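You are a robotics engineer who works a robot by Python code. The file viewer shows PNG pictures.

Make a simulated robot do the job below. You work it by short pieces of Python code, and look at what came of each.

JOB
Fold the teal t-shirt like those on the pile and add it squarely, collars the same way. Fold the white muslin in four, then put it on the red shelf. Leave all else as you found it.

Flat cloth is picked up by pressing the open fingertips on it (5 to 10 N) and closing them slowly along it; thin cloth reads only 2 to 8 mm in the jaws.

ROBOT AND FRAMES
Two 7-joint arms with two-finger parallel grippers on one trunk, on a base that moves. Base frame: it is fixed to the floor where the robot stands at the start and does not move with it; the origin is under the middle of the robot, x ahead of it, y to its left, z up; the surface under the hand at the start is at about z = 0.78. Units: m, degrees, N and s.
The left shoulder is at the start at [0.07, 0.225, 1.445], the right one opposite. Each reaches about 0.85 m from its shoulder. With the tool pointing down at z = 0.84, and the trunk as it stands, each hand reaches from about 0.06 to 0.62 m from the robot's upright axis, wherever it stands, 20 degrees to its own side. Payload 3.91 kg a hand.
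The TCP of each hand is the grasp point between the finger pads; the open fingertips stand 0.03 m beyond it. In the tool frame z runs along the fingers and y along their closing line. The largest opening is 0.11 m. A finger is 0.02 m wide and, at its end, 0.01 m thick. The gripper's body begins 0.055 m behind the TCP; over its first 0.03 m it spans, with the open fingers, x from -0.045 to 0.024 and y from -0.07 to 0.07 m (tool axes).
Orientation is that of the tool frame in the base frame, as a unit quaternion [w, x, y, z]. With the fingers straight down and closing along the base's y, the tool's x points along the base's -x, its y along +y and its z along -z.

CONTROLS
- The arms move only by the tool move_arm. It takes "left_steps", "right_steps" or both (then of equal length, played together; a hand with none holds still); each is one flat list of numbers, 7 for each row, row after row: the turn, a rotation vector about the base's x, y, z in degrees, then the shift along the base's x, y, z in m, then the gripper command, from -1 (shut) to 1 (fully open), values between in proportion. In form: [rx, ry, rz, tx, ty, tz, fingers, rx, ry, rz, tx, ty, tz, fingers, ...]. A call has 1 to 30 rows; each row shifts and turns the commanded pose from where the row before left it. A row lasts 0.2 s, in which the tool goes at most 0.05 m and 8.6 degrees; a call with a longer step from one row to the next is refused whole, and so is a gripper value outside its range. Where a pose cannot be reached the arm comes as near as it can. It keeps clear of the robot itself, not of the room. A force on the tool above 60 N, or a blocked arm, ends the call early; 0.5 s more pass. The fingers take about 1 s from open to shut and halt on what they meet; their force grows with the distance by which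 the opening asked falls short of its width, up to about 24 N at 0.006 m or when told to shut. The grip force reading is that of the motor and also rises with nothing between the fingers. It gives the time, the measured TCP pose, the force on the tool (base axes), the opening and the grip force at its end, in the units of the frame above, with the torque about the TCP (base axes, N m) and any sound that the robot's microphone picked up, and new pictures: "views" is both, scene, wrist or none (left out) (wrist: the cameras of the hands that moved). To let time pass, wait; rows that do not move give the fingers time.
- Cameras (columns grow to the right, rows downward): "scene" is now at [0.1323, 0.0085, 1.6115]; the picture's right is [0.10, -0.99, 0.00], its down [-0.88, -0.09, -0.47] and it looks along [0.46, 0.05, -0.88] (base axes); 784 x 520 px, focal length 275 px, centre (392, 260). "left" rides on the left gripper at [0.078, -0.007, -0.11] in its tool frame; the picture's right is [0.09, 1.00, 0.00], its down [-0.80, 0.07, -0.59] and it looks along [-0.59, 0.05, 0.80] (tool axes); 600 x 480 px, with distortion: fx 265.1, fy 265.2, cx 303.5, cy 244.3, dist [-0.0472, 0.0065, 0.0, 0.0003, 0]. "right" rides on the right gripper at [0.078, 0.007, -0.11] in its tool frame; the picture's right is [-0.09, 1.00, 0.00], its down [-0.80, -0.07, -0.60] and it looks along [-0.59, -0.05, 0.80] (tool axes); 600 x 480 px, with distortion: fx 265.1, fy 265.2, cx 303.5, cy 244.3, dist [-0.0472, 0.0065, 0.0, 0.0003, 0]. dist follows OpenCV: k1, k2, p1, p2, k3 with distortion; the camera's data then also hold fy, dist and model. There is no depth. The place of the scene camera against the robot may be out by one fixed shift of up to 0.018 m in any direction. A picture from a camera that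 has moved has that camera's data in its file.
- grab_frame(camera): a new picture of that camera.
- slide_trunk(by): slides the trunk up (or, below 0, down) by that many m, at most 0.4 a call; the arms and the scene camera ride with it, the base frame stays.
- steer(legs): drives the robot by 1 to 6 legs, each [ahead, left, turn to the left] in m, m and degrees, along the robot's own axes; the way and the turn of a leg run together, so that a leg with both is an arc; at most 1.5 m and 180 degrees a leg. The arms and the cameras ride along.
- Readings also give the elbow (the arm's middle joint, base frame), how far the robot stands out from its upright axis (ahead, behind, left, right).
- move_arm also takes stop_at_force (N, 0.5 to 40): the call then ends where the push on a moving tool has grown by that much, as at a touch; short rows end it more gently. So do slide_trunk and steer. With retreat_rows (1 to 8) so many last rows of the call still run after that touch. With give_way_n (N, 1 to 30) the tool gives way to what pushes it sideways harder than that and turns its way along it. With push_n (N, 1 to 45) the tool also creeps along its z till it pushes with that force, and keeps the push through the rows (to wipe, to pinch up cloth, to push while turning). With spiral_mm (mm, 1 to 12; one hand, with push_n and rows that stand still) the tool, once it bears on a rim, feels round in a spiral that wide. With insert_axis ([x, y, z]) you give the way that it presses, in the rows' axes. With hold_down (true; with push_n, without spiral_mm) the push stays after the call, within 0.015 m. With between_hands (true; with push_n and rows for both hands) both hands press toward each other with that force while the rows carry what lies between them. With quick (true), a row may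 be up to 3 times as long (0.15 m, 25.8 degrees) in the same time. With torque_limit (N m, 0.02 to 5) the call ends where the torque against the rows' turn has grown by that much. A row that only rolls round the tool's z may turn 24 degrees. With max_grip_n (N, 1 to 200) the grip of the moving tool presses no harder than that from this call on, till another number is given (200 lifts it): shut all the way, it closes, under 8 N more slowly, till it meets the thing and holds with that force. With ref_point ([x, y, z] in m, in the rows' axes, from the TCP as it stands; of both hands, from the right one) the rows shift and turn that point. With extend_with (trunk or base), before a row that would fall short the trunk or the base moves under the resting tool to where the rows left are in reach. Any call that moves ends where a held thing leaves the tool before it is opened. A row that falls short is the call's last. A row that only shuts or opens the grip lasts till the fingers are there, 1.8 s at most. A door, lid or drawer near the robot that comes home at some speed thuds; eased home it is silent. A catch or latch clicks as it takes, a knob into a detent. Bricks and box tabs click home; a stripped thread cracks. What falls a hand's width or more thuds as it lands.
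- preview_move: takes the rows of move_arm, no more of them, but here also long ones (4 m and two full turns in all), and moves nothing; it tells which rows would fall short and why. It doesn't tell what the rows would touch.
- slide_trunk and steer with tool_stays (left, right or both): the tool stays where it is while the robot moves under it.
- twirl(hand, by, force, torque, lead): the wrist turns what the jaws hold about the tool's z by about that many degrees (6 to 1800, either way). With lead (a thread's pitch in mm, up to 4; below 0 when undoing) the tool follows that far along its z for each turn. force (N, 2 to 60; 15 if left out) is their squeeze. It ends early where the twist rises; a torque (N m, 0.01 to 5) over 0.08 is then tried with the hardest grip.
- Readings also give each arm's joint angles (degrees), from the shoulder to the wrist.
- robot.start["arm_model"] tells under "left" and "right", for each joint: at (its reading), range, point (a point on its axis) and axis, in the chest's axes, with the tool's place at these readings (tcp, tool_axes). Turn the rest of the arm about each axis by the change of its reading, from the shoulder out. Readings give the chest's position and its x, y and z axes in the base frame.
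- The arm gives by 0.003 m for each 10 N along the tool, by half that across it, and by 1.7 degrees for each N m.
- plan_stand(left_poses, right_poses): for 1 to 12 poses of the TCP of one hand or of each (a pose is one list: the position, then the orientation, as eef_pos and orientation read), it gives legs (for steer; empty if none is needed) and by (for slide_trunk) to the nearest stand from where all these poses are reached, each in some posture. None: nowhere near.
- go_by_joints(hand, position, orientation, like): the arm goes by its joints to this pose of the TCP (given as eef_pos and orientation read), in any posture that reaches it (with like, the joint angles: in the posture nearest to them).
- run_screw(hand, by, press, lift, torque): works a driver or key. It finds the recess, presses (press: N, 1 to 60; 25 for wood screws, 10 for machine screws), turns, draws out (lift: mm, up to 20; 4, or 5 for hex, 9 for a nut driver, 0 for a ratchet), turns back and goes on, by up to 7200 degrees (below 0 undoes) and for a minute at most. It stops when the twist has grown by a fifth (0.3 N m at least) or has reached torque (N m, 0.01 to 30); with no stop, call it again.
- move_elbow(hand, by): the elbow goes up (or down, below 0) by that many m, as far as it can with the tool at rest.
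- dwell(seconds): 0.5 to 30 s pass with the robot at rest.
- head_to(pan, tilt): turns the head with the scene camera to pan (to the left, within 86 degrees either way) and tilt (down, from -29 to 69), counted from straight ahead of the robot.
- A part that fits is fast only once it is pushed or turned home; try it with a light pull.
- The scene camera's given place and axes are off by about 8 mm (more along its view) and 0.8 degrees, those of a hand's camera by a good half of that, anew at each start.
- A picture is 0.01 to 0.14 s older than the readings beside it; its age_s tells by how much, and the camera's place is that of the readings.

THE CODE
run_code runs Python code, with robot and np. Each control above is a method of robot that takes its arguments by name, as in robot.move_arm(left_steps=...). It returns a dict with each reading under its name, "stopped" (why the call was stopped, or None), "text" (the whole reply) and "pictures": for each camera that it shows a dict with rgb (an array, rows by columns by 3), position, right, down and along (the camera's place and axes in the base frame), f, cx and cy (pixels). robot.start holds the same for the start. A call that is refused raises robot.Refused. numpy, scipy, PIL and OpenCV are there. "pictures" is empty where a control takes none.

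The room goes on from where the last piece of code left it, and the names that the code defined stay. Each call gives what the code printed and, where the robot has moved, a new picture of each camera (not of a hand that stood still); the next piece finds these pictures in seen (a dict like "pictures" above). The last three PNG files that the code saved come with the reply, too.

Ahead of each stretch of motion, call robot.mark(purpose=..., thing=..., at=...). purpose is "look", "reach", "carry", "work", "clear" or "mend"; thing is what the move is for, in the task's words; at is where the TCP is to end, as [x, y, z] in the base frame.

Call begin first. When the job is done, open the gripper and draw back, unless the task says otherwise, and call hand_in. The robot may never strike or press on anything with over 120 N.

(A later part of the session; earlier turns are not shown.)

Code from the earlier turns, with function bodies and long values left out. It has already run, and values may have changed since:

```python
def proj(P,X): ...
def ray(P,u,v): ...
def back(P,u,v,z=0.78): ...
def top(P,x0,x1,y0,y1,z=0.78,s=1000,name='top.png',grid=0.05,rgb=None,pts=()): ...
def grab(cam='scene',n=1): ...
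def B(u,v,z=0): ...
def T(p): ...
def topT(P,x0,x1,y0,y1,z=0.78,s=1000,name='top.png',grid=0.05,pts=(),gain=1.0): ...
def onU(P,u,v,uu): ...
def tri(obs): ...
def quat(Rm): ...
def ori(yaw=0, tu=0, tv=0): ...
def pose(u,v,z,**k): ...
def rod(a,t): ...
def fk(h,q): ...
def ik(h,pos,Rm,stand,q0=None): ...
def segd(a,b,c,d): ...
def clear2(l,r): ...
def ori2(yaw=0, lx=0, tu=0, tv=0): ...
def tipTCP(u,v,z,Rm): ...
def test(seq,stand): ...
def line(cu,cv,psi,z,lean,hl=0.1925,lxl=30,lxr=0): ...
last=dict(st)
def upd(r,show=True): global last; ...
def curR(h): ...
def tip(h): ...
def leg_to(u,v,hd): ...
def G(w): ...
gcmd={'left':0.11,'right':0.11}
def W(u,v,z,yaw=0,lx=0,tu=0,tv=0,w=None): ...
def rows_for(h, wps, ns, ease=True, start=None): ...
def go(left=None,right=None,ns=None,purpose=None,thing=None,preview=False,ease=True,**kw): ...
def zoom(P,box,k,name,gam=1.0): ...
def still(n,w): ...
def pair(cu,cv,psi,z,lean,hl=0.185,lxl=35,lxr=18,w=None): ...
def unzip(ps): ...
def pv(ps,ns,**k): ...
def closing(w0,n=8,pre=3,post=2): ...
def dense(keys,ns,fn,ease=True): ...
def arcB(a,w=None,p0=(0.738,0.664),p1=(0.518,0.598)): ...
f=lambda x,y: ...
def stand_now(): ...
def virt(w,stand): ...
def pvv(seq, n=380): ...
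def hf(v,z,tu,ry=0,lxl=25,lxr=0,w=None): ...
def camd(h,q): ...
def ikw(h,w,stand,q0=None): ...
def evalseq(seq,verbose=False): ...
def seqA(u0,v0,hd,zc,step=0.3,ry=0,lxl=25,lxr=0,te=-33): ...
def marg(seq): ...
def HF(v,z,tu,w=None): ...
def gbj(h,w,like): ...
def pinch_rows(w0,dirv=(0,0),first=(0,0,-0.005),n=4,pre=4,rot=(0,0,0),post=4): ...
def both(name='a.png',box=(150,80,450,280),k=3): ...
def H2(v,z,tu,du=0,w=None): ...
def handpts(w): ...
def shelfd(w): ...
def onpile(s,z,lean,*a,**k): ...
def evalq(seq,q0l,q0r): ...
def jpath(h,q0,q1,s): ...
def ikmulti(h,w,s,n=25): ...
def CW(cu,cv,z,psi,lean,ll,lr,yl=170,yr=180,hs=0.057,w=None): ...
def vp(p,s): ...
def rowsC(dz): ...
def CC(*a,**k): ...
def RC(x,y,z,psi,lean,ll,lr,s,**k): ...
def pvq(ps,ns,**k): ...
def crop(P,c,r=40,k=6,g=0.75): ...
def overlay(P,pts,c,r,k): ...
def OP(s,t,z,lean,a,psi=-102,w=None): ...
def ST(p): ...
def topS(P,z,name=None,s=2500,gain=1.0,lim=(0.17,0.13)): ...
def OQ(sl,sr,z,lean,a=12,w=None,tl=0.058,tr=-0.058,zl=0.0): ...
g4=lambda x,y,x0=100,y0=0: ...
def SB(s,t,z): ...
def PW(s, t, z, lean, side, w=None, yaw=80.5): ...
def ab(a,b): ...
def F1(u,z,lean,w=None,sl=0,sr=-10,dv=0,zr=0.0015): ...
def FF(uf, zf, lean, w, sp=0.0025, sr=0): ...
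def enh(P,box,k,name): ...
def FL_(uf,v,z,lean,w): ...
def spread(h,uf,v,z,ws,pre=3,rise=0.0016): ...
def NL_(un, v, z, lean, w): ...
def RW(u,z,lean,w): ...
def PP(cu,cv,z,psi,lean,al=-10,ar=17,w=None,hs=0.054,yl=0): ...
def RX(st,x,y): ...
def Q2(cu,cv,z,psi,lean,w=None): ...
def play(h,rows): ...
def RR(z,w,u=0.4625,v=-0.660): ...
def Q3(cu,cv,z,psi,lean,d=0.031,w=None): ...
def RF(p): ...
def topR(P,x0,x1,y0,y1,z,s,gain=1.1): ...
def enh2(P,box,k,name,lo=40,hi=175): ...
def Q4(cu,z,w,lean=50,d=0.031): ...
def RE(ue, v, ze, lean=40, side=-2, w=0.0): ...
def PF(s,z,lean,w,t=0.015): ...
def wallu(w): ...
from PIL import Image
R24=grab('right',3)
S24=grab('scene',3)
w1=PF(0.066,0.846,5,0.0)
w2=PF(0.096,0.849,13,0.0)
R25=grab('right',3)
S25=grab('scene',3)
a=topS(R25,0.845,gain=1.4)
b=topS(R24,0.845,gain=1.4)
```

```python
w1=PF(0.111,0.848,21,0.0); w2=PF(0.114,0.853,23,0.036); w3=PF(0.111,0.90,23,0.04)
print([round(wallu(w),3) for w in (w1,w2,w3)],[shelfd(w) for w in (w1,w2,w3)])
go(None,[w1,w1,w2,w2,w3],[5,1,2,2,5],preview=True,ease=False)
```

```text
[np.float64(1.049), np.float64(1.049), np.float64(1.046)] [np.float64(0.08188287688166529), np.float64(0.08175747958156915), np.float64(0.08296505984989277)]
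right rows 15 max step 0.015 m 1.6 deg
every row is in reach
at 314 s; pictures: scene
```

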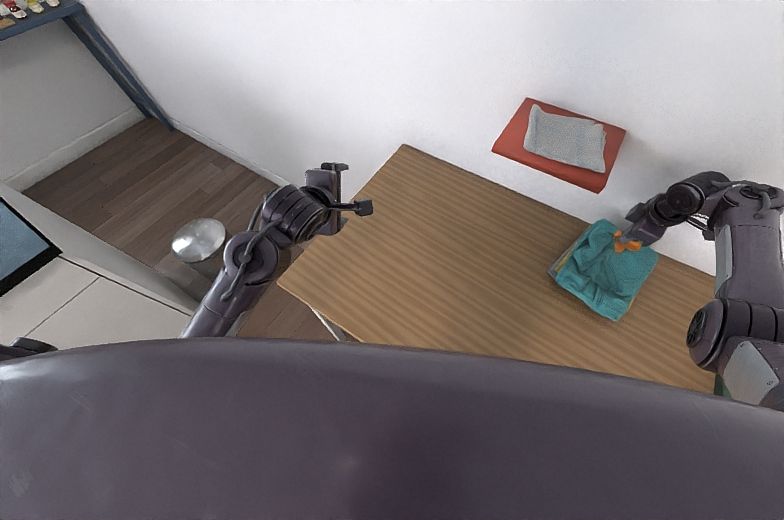

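```python
r=go(None,[w1,w1,w2,w2,w3],[5,1,2,2,5],'mend','teal t-shirt',ease=False,views='both')
print(ST(tip('right')), last['right_force'], last['stopped'])
R26=grab('right',3); zoom(R26,(0,0,600,480),2,'R26.png')
S26=grab('scene',3); zoom(S26,(520,190,700,350),6,'S26.png')
a=topS(S26,0.82); b=topS(R26,0.845,gain=1.4); Image.fromarray(np.hstack([a,b])).save('cmp.png')
```

```text
right rows 15 max step 0.015 m 1.6 deg
t 317.2 stopped None
left tip(T) [0.6073 0.0517 1.0098] F [3.0, 0.6, 1.5] w 0.1 ff 0.0 q [-8.7, 23.6, -14.9, 129.5, -7.0, -65.4, 124.2]
right tip(T) [ 1.0064 -0.5534  0.9006] F [0.0, -0.7, -0.5] w 0.0393 ff 0.0 q [30.2, 38.1, 7.6, 56.8, -54.3, -60.3, -25.0]
stand [ 0.219 -0.326] 27.0 chest z 1.3103
[0.111 0.015 0.901] [0.0, -0.7, -0.5] None
at 317 s; pictures: scene, right, R26.png, S26.png, cmp.png
```

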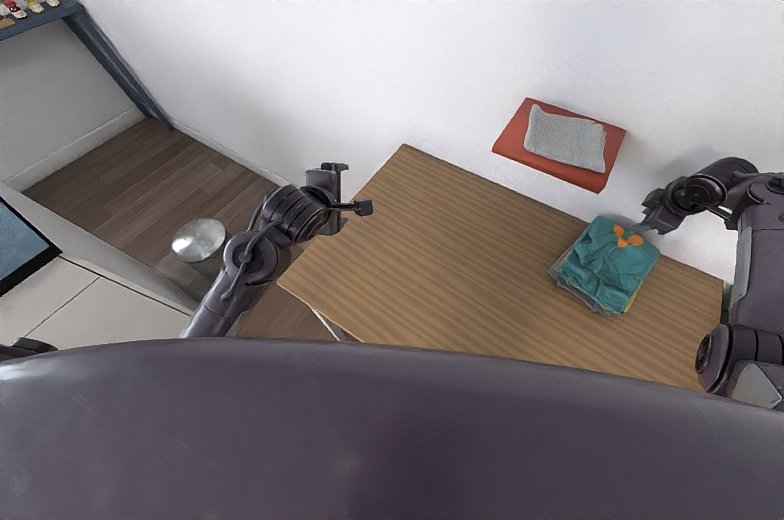

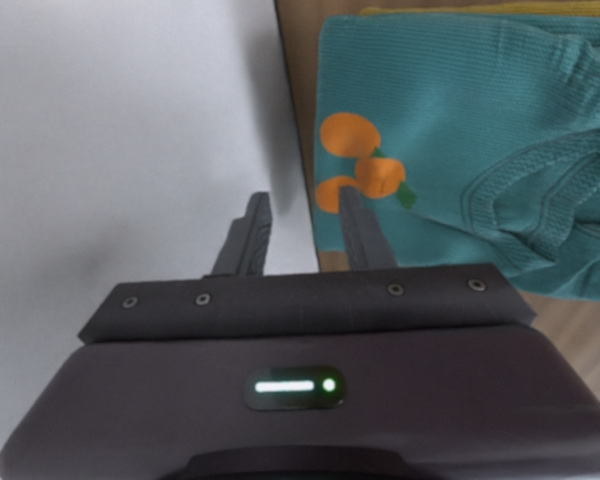

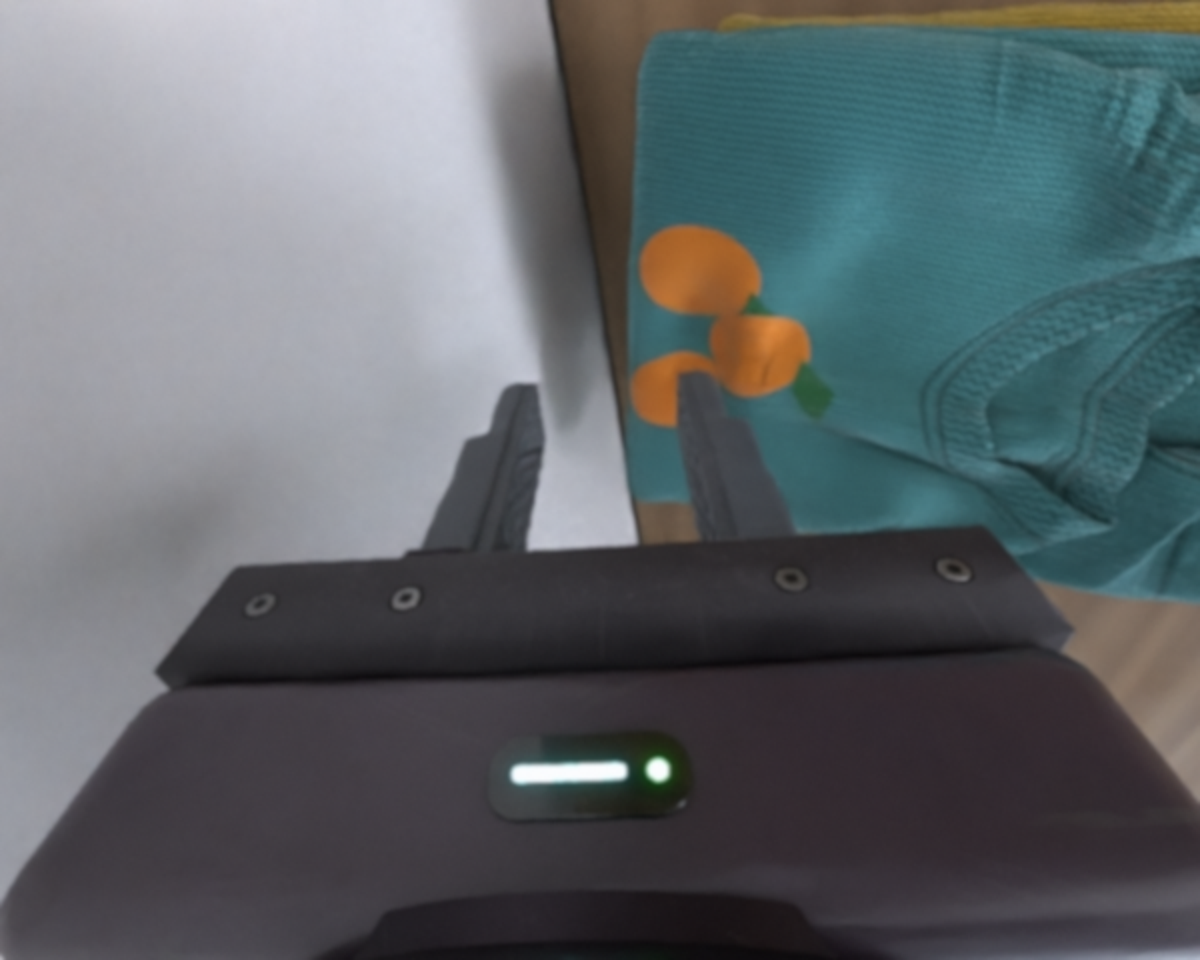

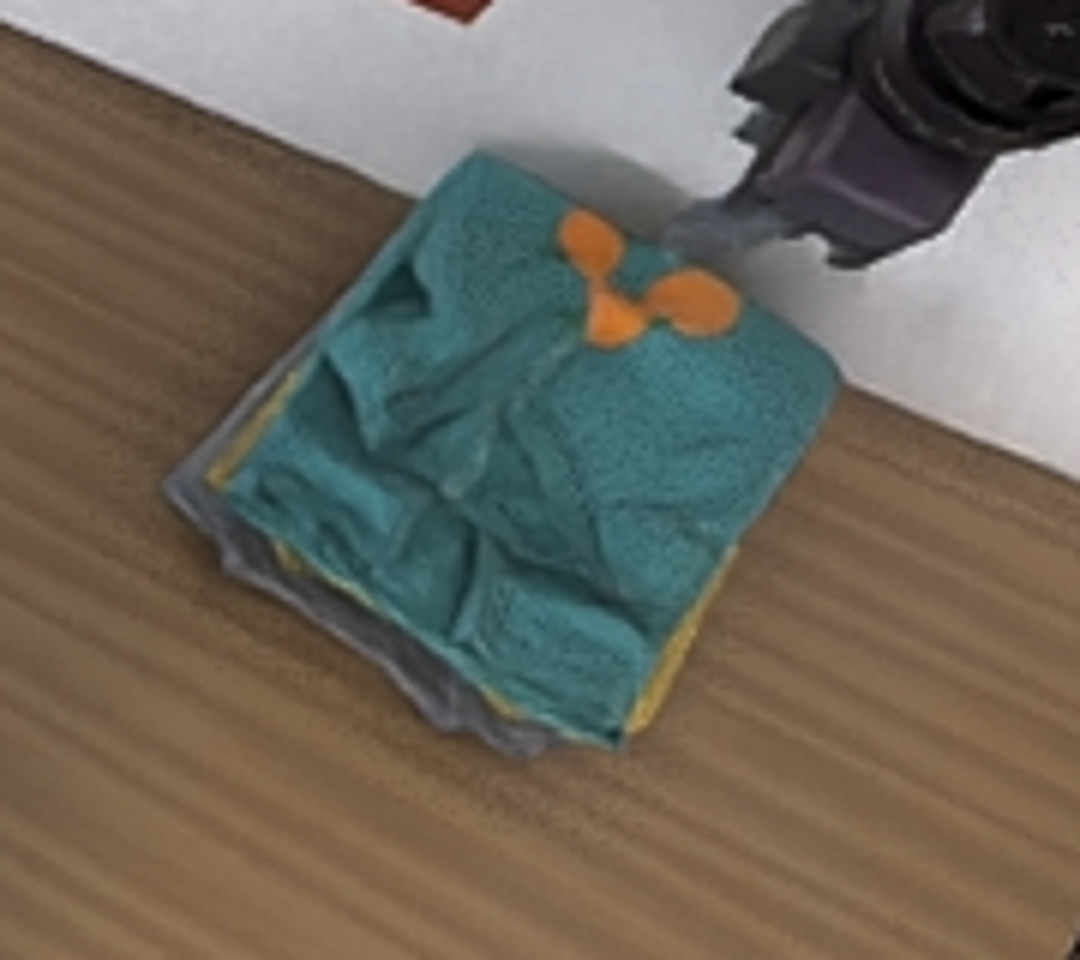

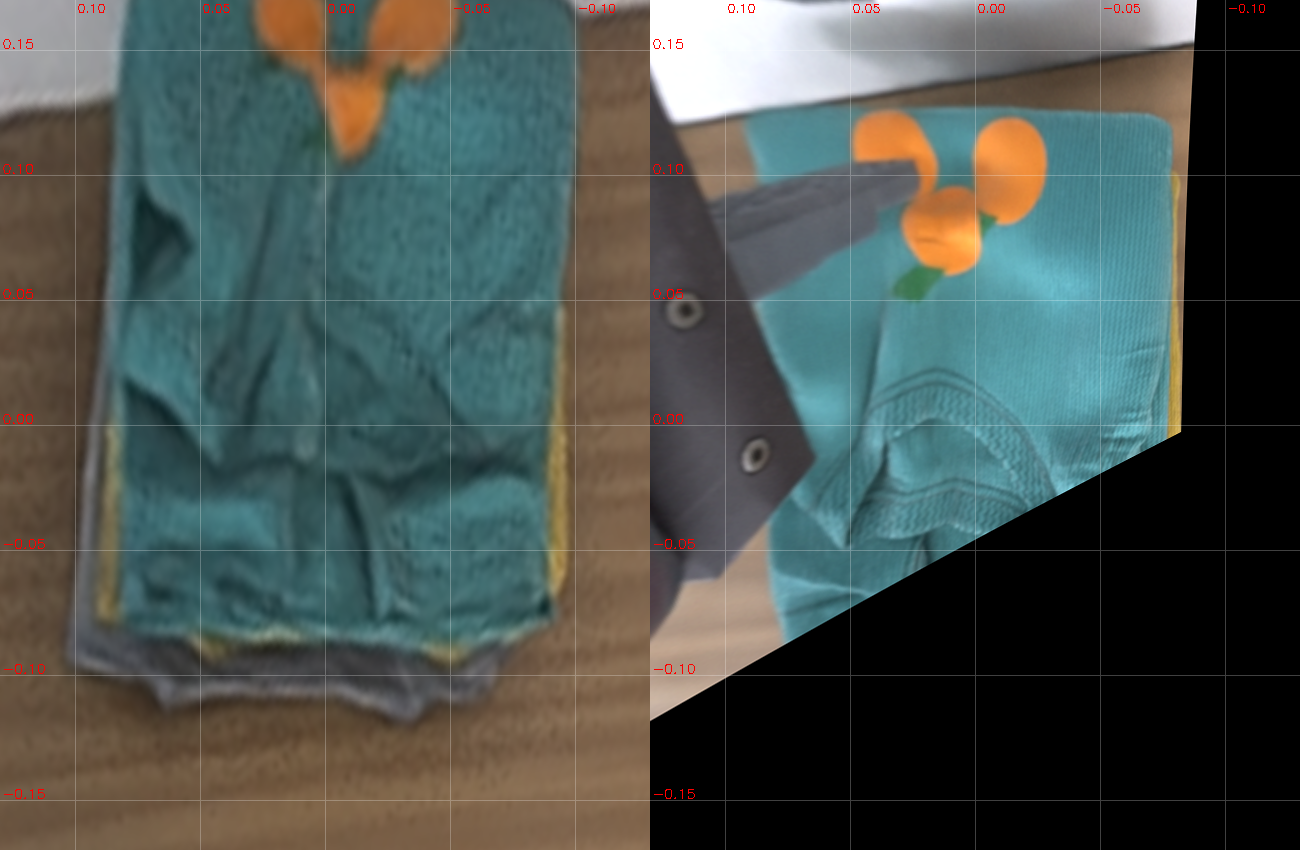

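```python
w1=PF(0.04,0.905,25,0.04,t=0.01); w2=PF(-0.045,0.885,28,0.04,t=0.005)
go(None,[w1,w2],[3,4],preview=True)
r=go(None,[w1,w2],[3,4],'mend','teal t-shirt collar',views='both')
print(ST(tip('right')), last['right_force'], last['stopped'])
R27=grab('right',3); zoom(R27,(0,0,600,480),2,'R27.png')
S27=grab('scene',3)
a=topS(R26,0.84,gain=1.4); b=topS(R27,0.84,gain=1.4); Image.fromarray(np.hstack([a,b])).save('cmp.png')
```

```text
right rows 7 max step 0.029 m 0.9 deg
every row is in reach
right rows 7 max step 0.029 m 0.9 deg
t 319.7 stopped None
left tip(T) [0.6073 0.0518 1.0098] F [2.6, 0.4, 0.1] w 0.1 ff 0.1 q [-8.6, 23.6, -15.0, 129.3, -6.9, -65.3, 124.2]
right tip(T) [ 0.8504 -0.5376  0.8835] F [-0.5, -0.7, -0.1] w 0.0393 ff 0.0 q [-9.2, 31.7, 22.4, 101.4, -58.6, -62.1, -8.8]
stand [ 0.219 -0.326] 27.0 chest z 1.3111
[-0.045  0.005  0.884] [-0.5, -0.7, -0.1] None
at 320 s; pictures: scene, right, R27.png, cmp.png
```

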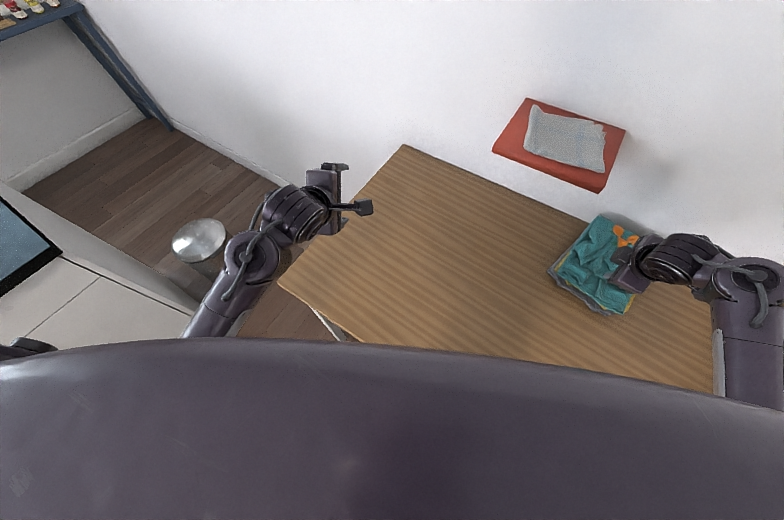

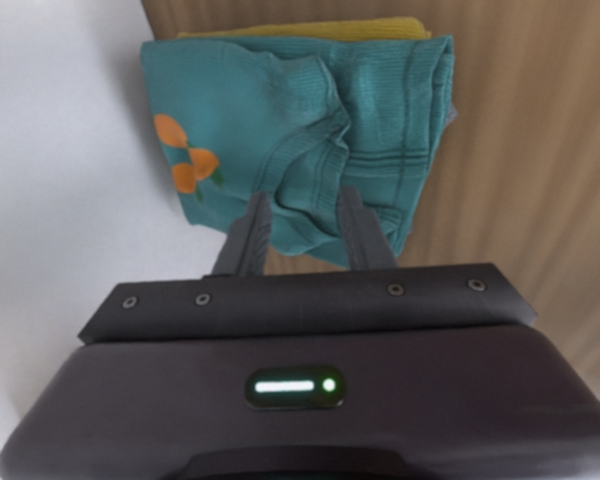

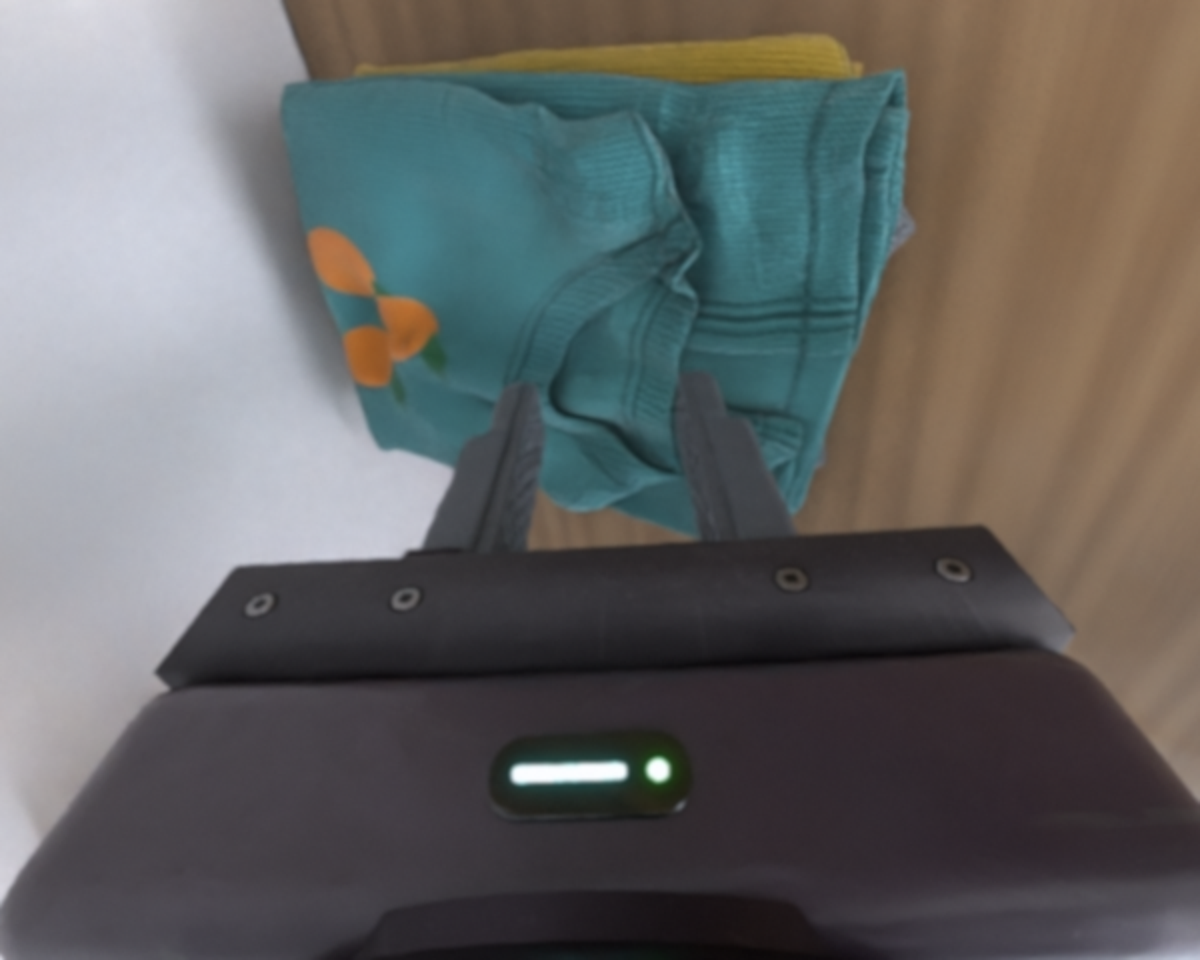

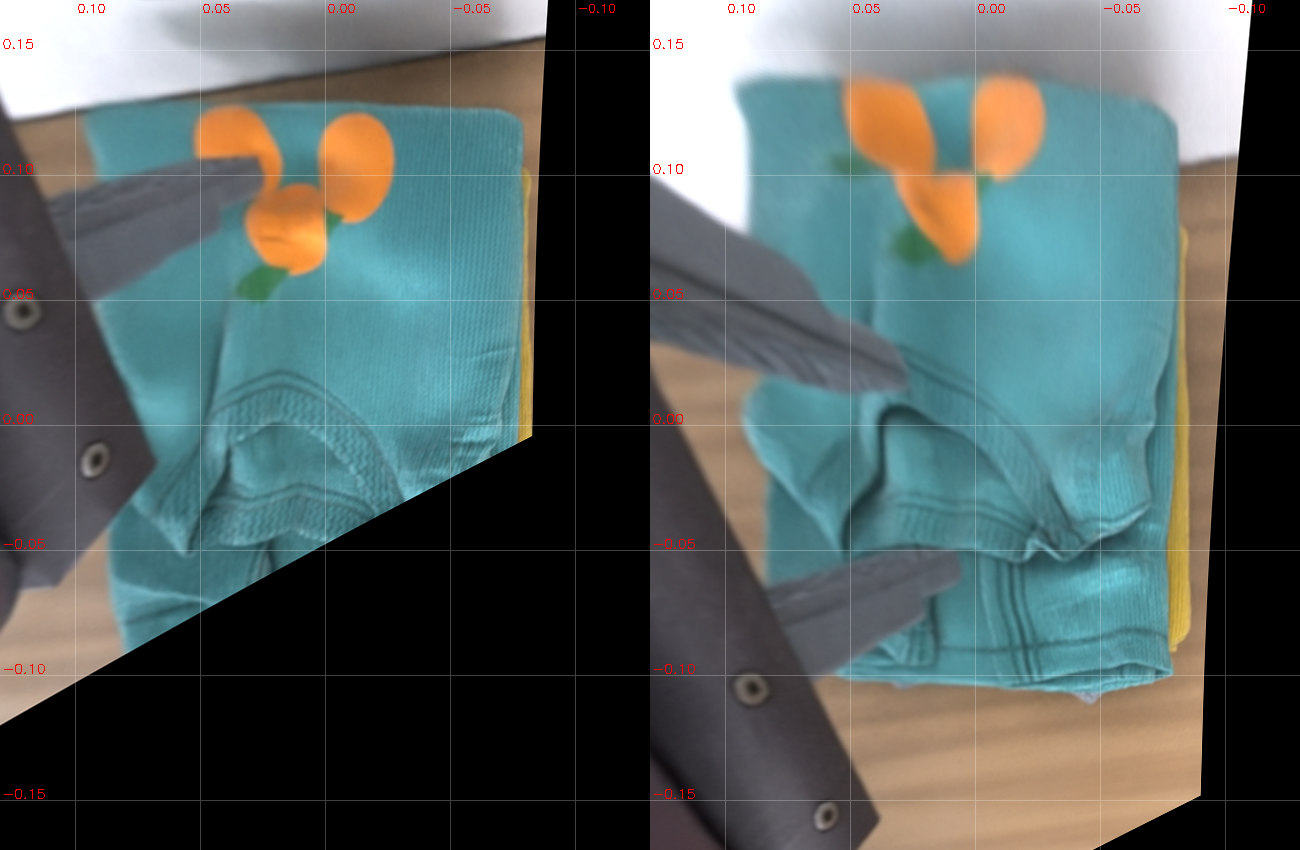

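```python
import cv2
for z in (0.825,0.835,0.845,0.855):
    pass
ims=[]
for z in (0.828,0.838,0.848):
    a=topS(R26,z,s=3500,gain=1.5,lim=(0.09,0.09)); b=topS(R27,z,s=3500,gain=1.5,lim=(0.09,0.09)); ims.append(np.vstack([a,b]))
Image.fromarray(np.hstack(ims)).save('cmp.png')
zoom(R27,(230,30,470,290),5,'R27z.png',0.8)
```

```text
at 320 s; pictures: cmp.png, R27z.png
```

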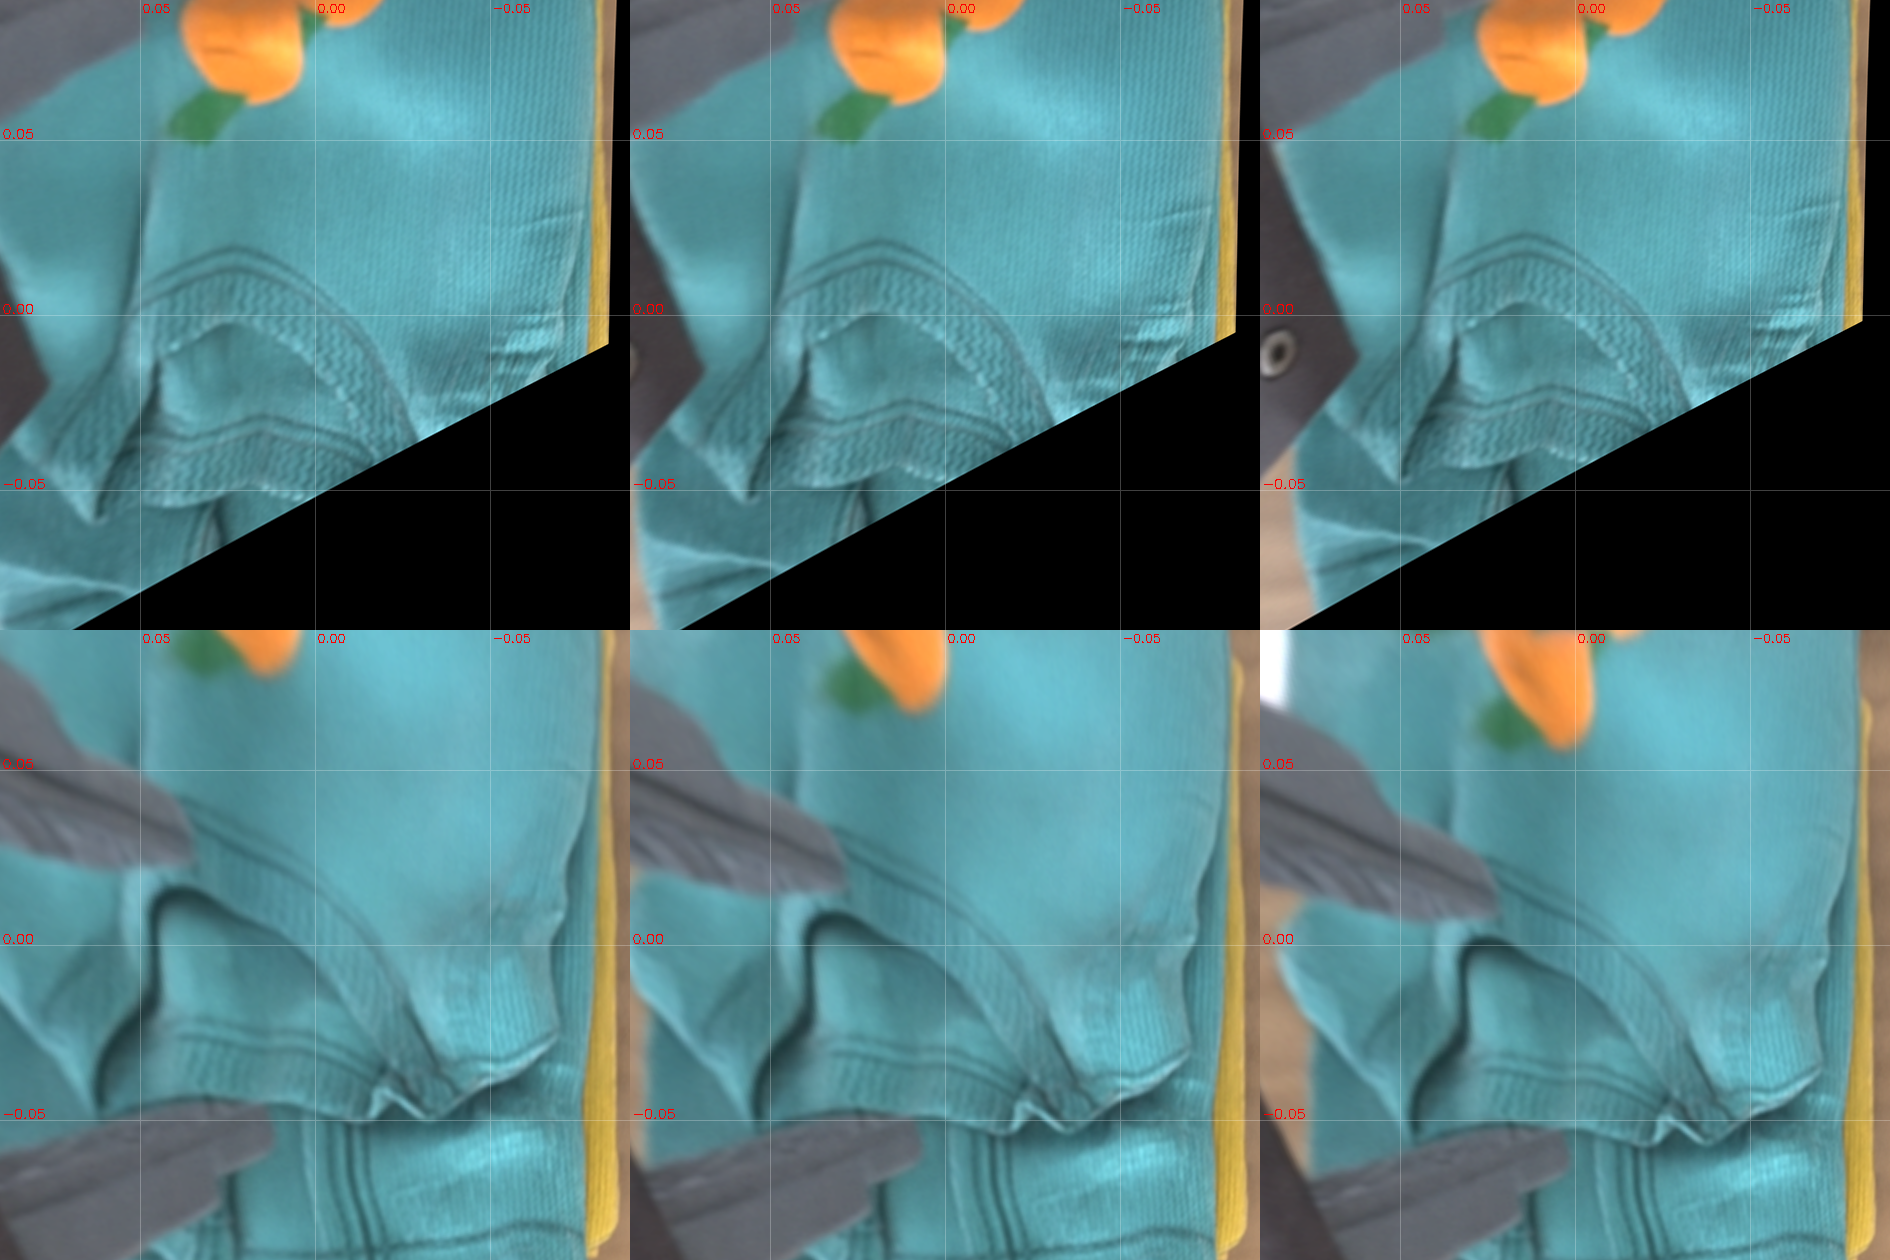

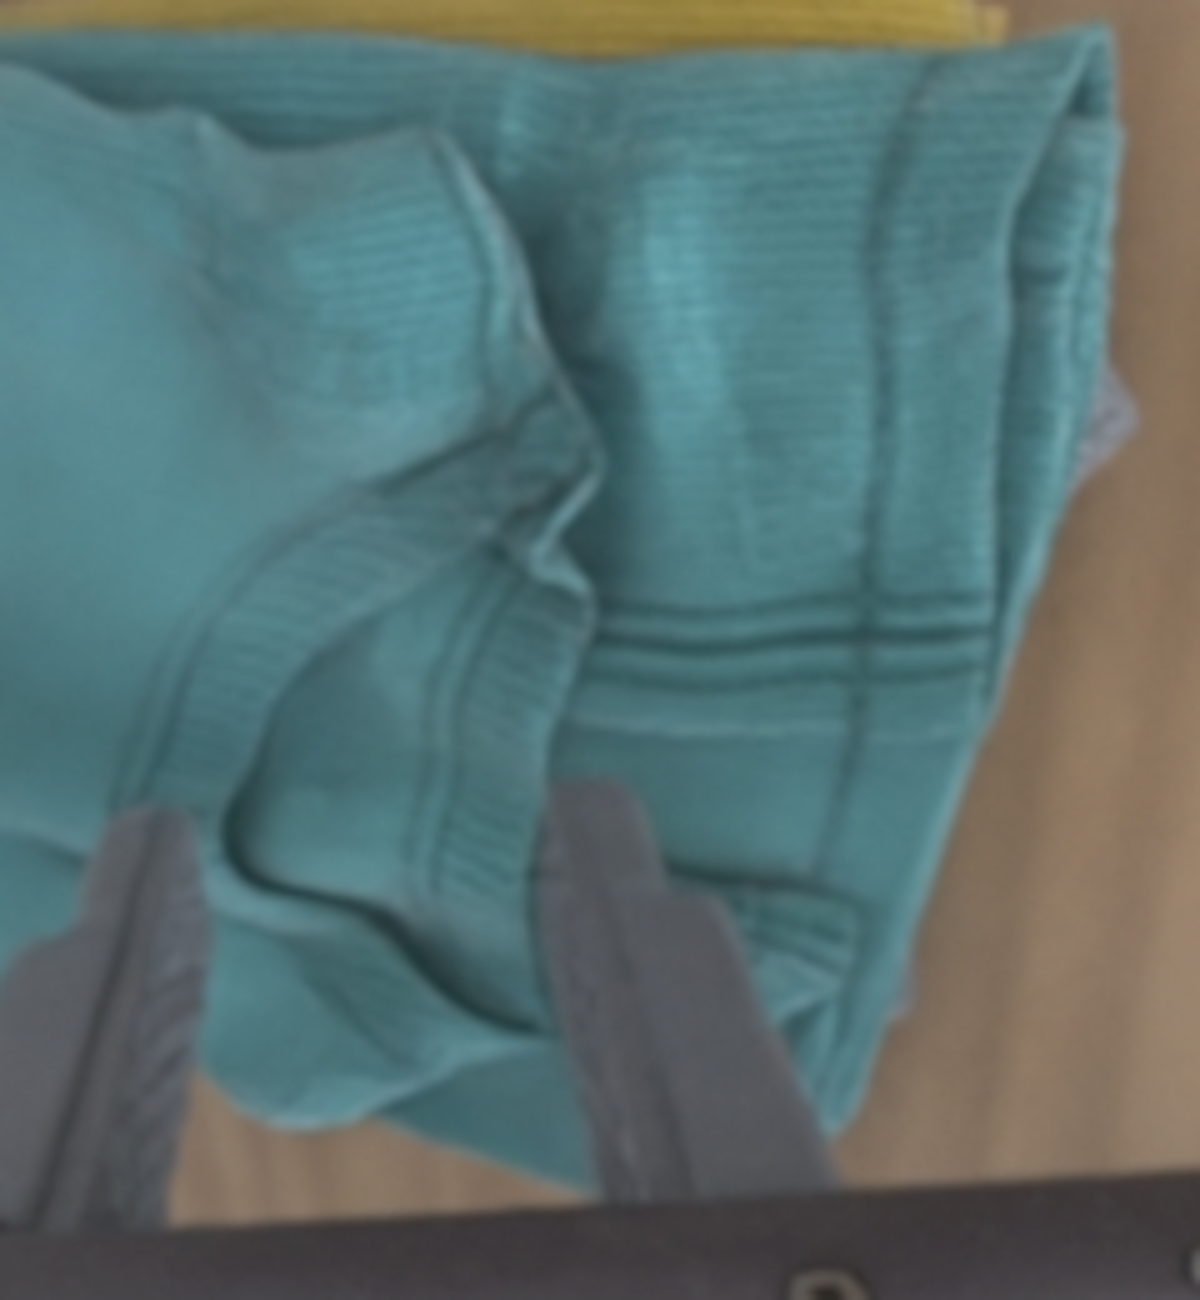

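```python
w1=PF(-0.052,0.854,35,0.028,t=0.014); w2=PF(-0.0345,0.829,35,0.028,t=0.014)
go(None,[w1,w2],[3,5],preview=True)
r=go(None,[w1,w2],[3,5],'mend','teal t-shirt collar',views='wrist')
print(ST(tip('right')), last['right_force'], last['stopped'])
R28=grab('right',3); zoom(R28,(0,0,600,480),2,'R28.png'); zoom(R28,(200,60,440,290),5,'R28z.png',0.8)
```

```text
right rows 8 max step 0.013 m 2.8 deg
every row is in reach
right rows 8 max step 0.013 m 2.8 deg
t 321.8 stopped None
left tip(T) [0.6055 0.0532 1.0096] F [2.8, 0.4, 1.1] w 0.1 ff 0.1 q [-8.4, 23.4, -15.0, 128.9, -7.1, -65.3, 124.2]
right tip(T) [ 0.8609 -0.528   0.8378] F [-2.1, 2.2, 9.8] w 0.027 ff 0.1 q [-16.3, 39.6, 7.3, 98.4, -25.6, -51.1, -19.3]
stand [ 0.219 -0.326] 27.0 chest z 1.3112
[-0.036  0.016  0.838] [-2.1, 2.2, 9.8] None
at 322 s; pictures: scene, right, R28.png, R28z.png
```

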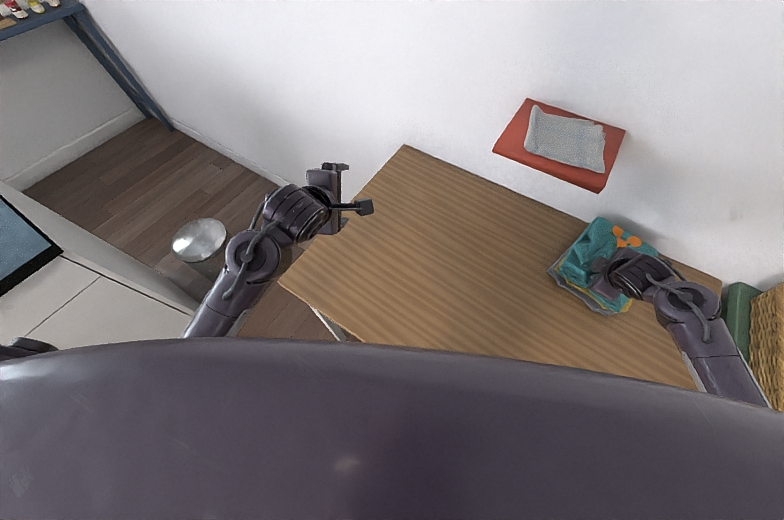

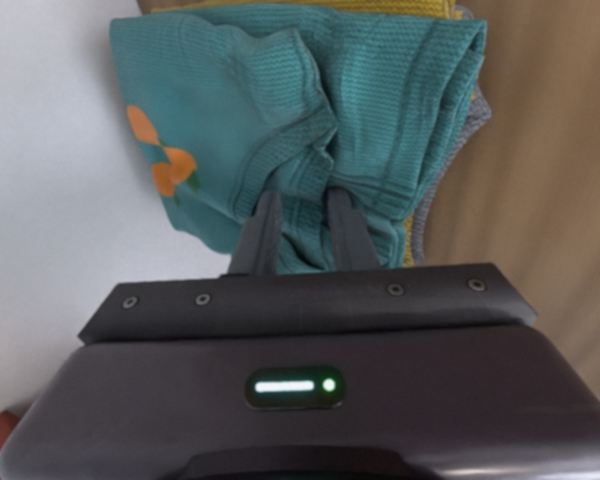

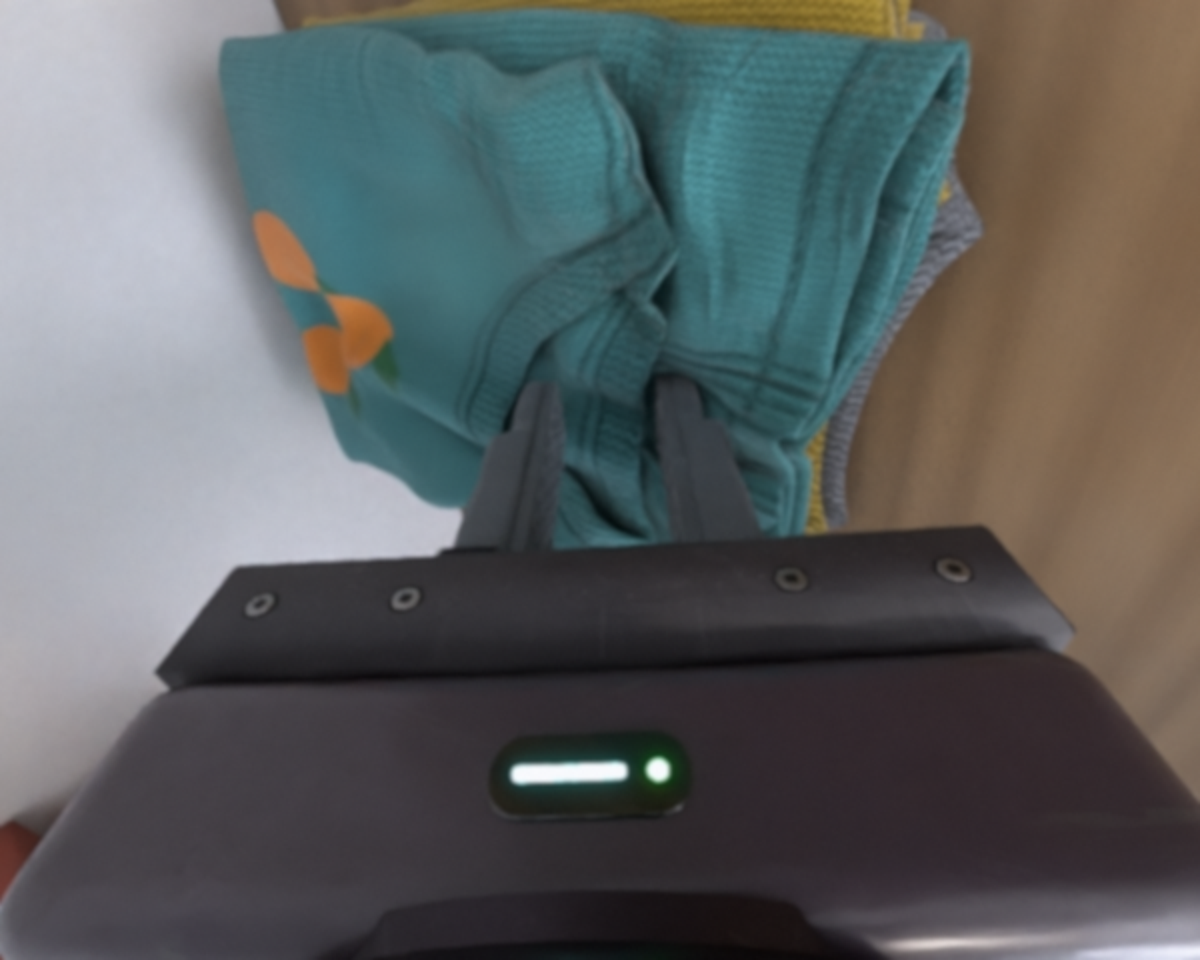

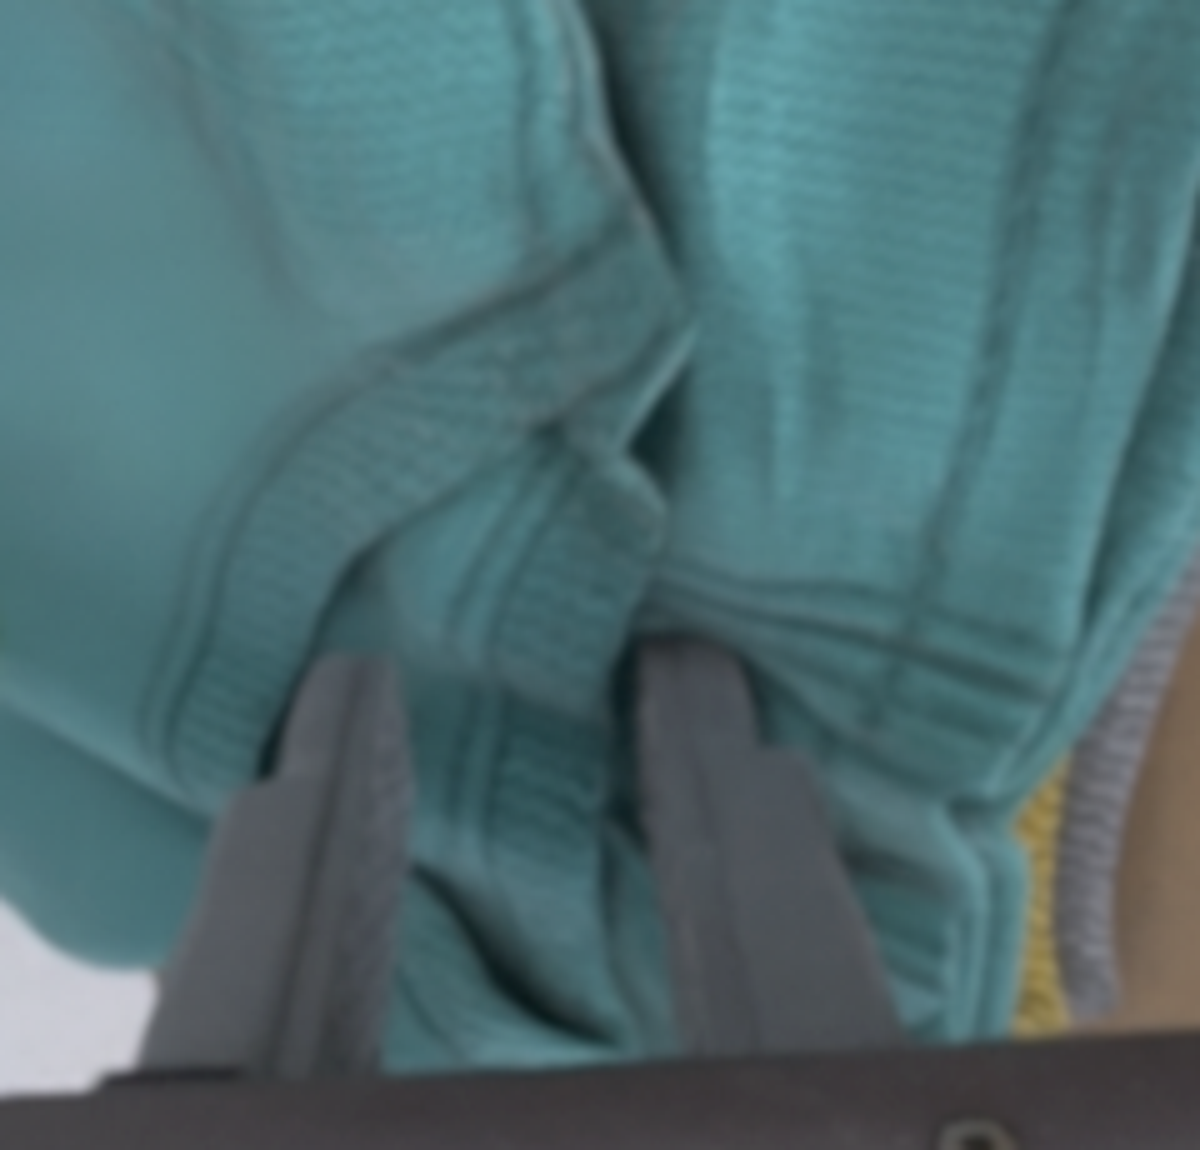

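```python
def cornerpose(sc,zc,lean,w,t=0.014):
    l=np.radians(lean); d=w/2+0.01
    return PF(sc+d*np.cos(l),zc+d*np.sin(l),lean,w,t=t)
def goc(h,start,wps,ns,purpose,thing,ease=True,preview=False,**kw):
    rows,wl,e=rows_for(h,wps,ns,ease,start=start); a={h+'_steps':[float(x) for x in rows.ravel()]}
    print('rows',len(rows),'max step %.3f m %.1f deg'%(np.linalg.norm(rows[:,3:6],axis=1).max(),np.linalg.norm(rows[:,:3],axis=1).max()))
    if preview: print(robot.preview_move(**a)['text']); return
    robot.mark(purpose=purpose,thing=thing,at=[float(x) for x in e]); r=robot.move_arm(**a,**kw); gcmd[h]=wl; return upd(r)
c0=w2
wa=cornerpose(-0.0555,0.821,26,0.028); wb=cornerpose(-0.056,0.8228,17,0.028); wc=cornerpose(-0.0565,0.8235,8,0.028)
print([ST(w['p']).round(4) for w in (c0,wa,wb,wc)])
goc('right',c0,[wa,wb,wc],[2,2,2],'mend','teal t-shirt collar',preview=True)
r=goc('right',c0,[wa,wb,wc,wc],[2,2,2,2],'mend','teal t-shirt collar',ease=False,views='wrist')
print(ST(tip('right')), last['right_force'], last['right_torque'], last['stopped'])
R29=grab('right',3); zoom(R29,(0,0,600,480),2,'R29.png'); zoom(R29,(200,60,440,290),5,'R29z.png',0.8)
```

```text
[array([-0.034,  0.014,  0.829]), array([-0.034,  0.014,  0.832]), array([-0.033,  0.014,  0.83 ]), array([-0.033,  0.014,  0.827])]
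rows 6 max step 0.004 m 5.5 deg
every row is in reach
rows 8 max step 0.004 m 4.5 deg
t 324.0 stopped None
left tip(T) [0.6068 0.0519 1.0101] F [1.8, 1.1, 1.5] w 0.1 ff 0.0 q [-8.7, 23.6, -15.0, 129.5, -6.9, -65.4, 124.2]
right tip(T) [ 0.8637 -0.5306  0.828 ] F [0.8, 0.4, 3.4] w 0.0278 ff 0.0 q [15.3, 27.3, 22.6, 69.7, -79.3, -72.0, -7.0]
stand [ 0.219 -0.326] 27.0 chest z 1.3107
[-0.033  0.014  0.828] [0.8, 0.4, 3.4] [0.06, -0.25, 0.1] None
at 324 s; pictures: scene, right, R29.png, R29z.png
```

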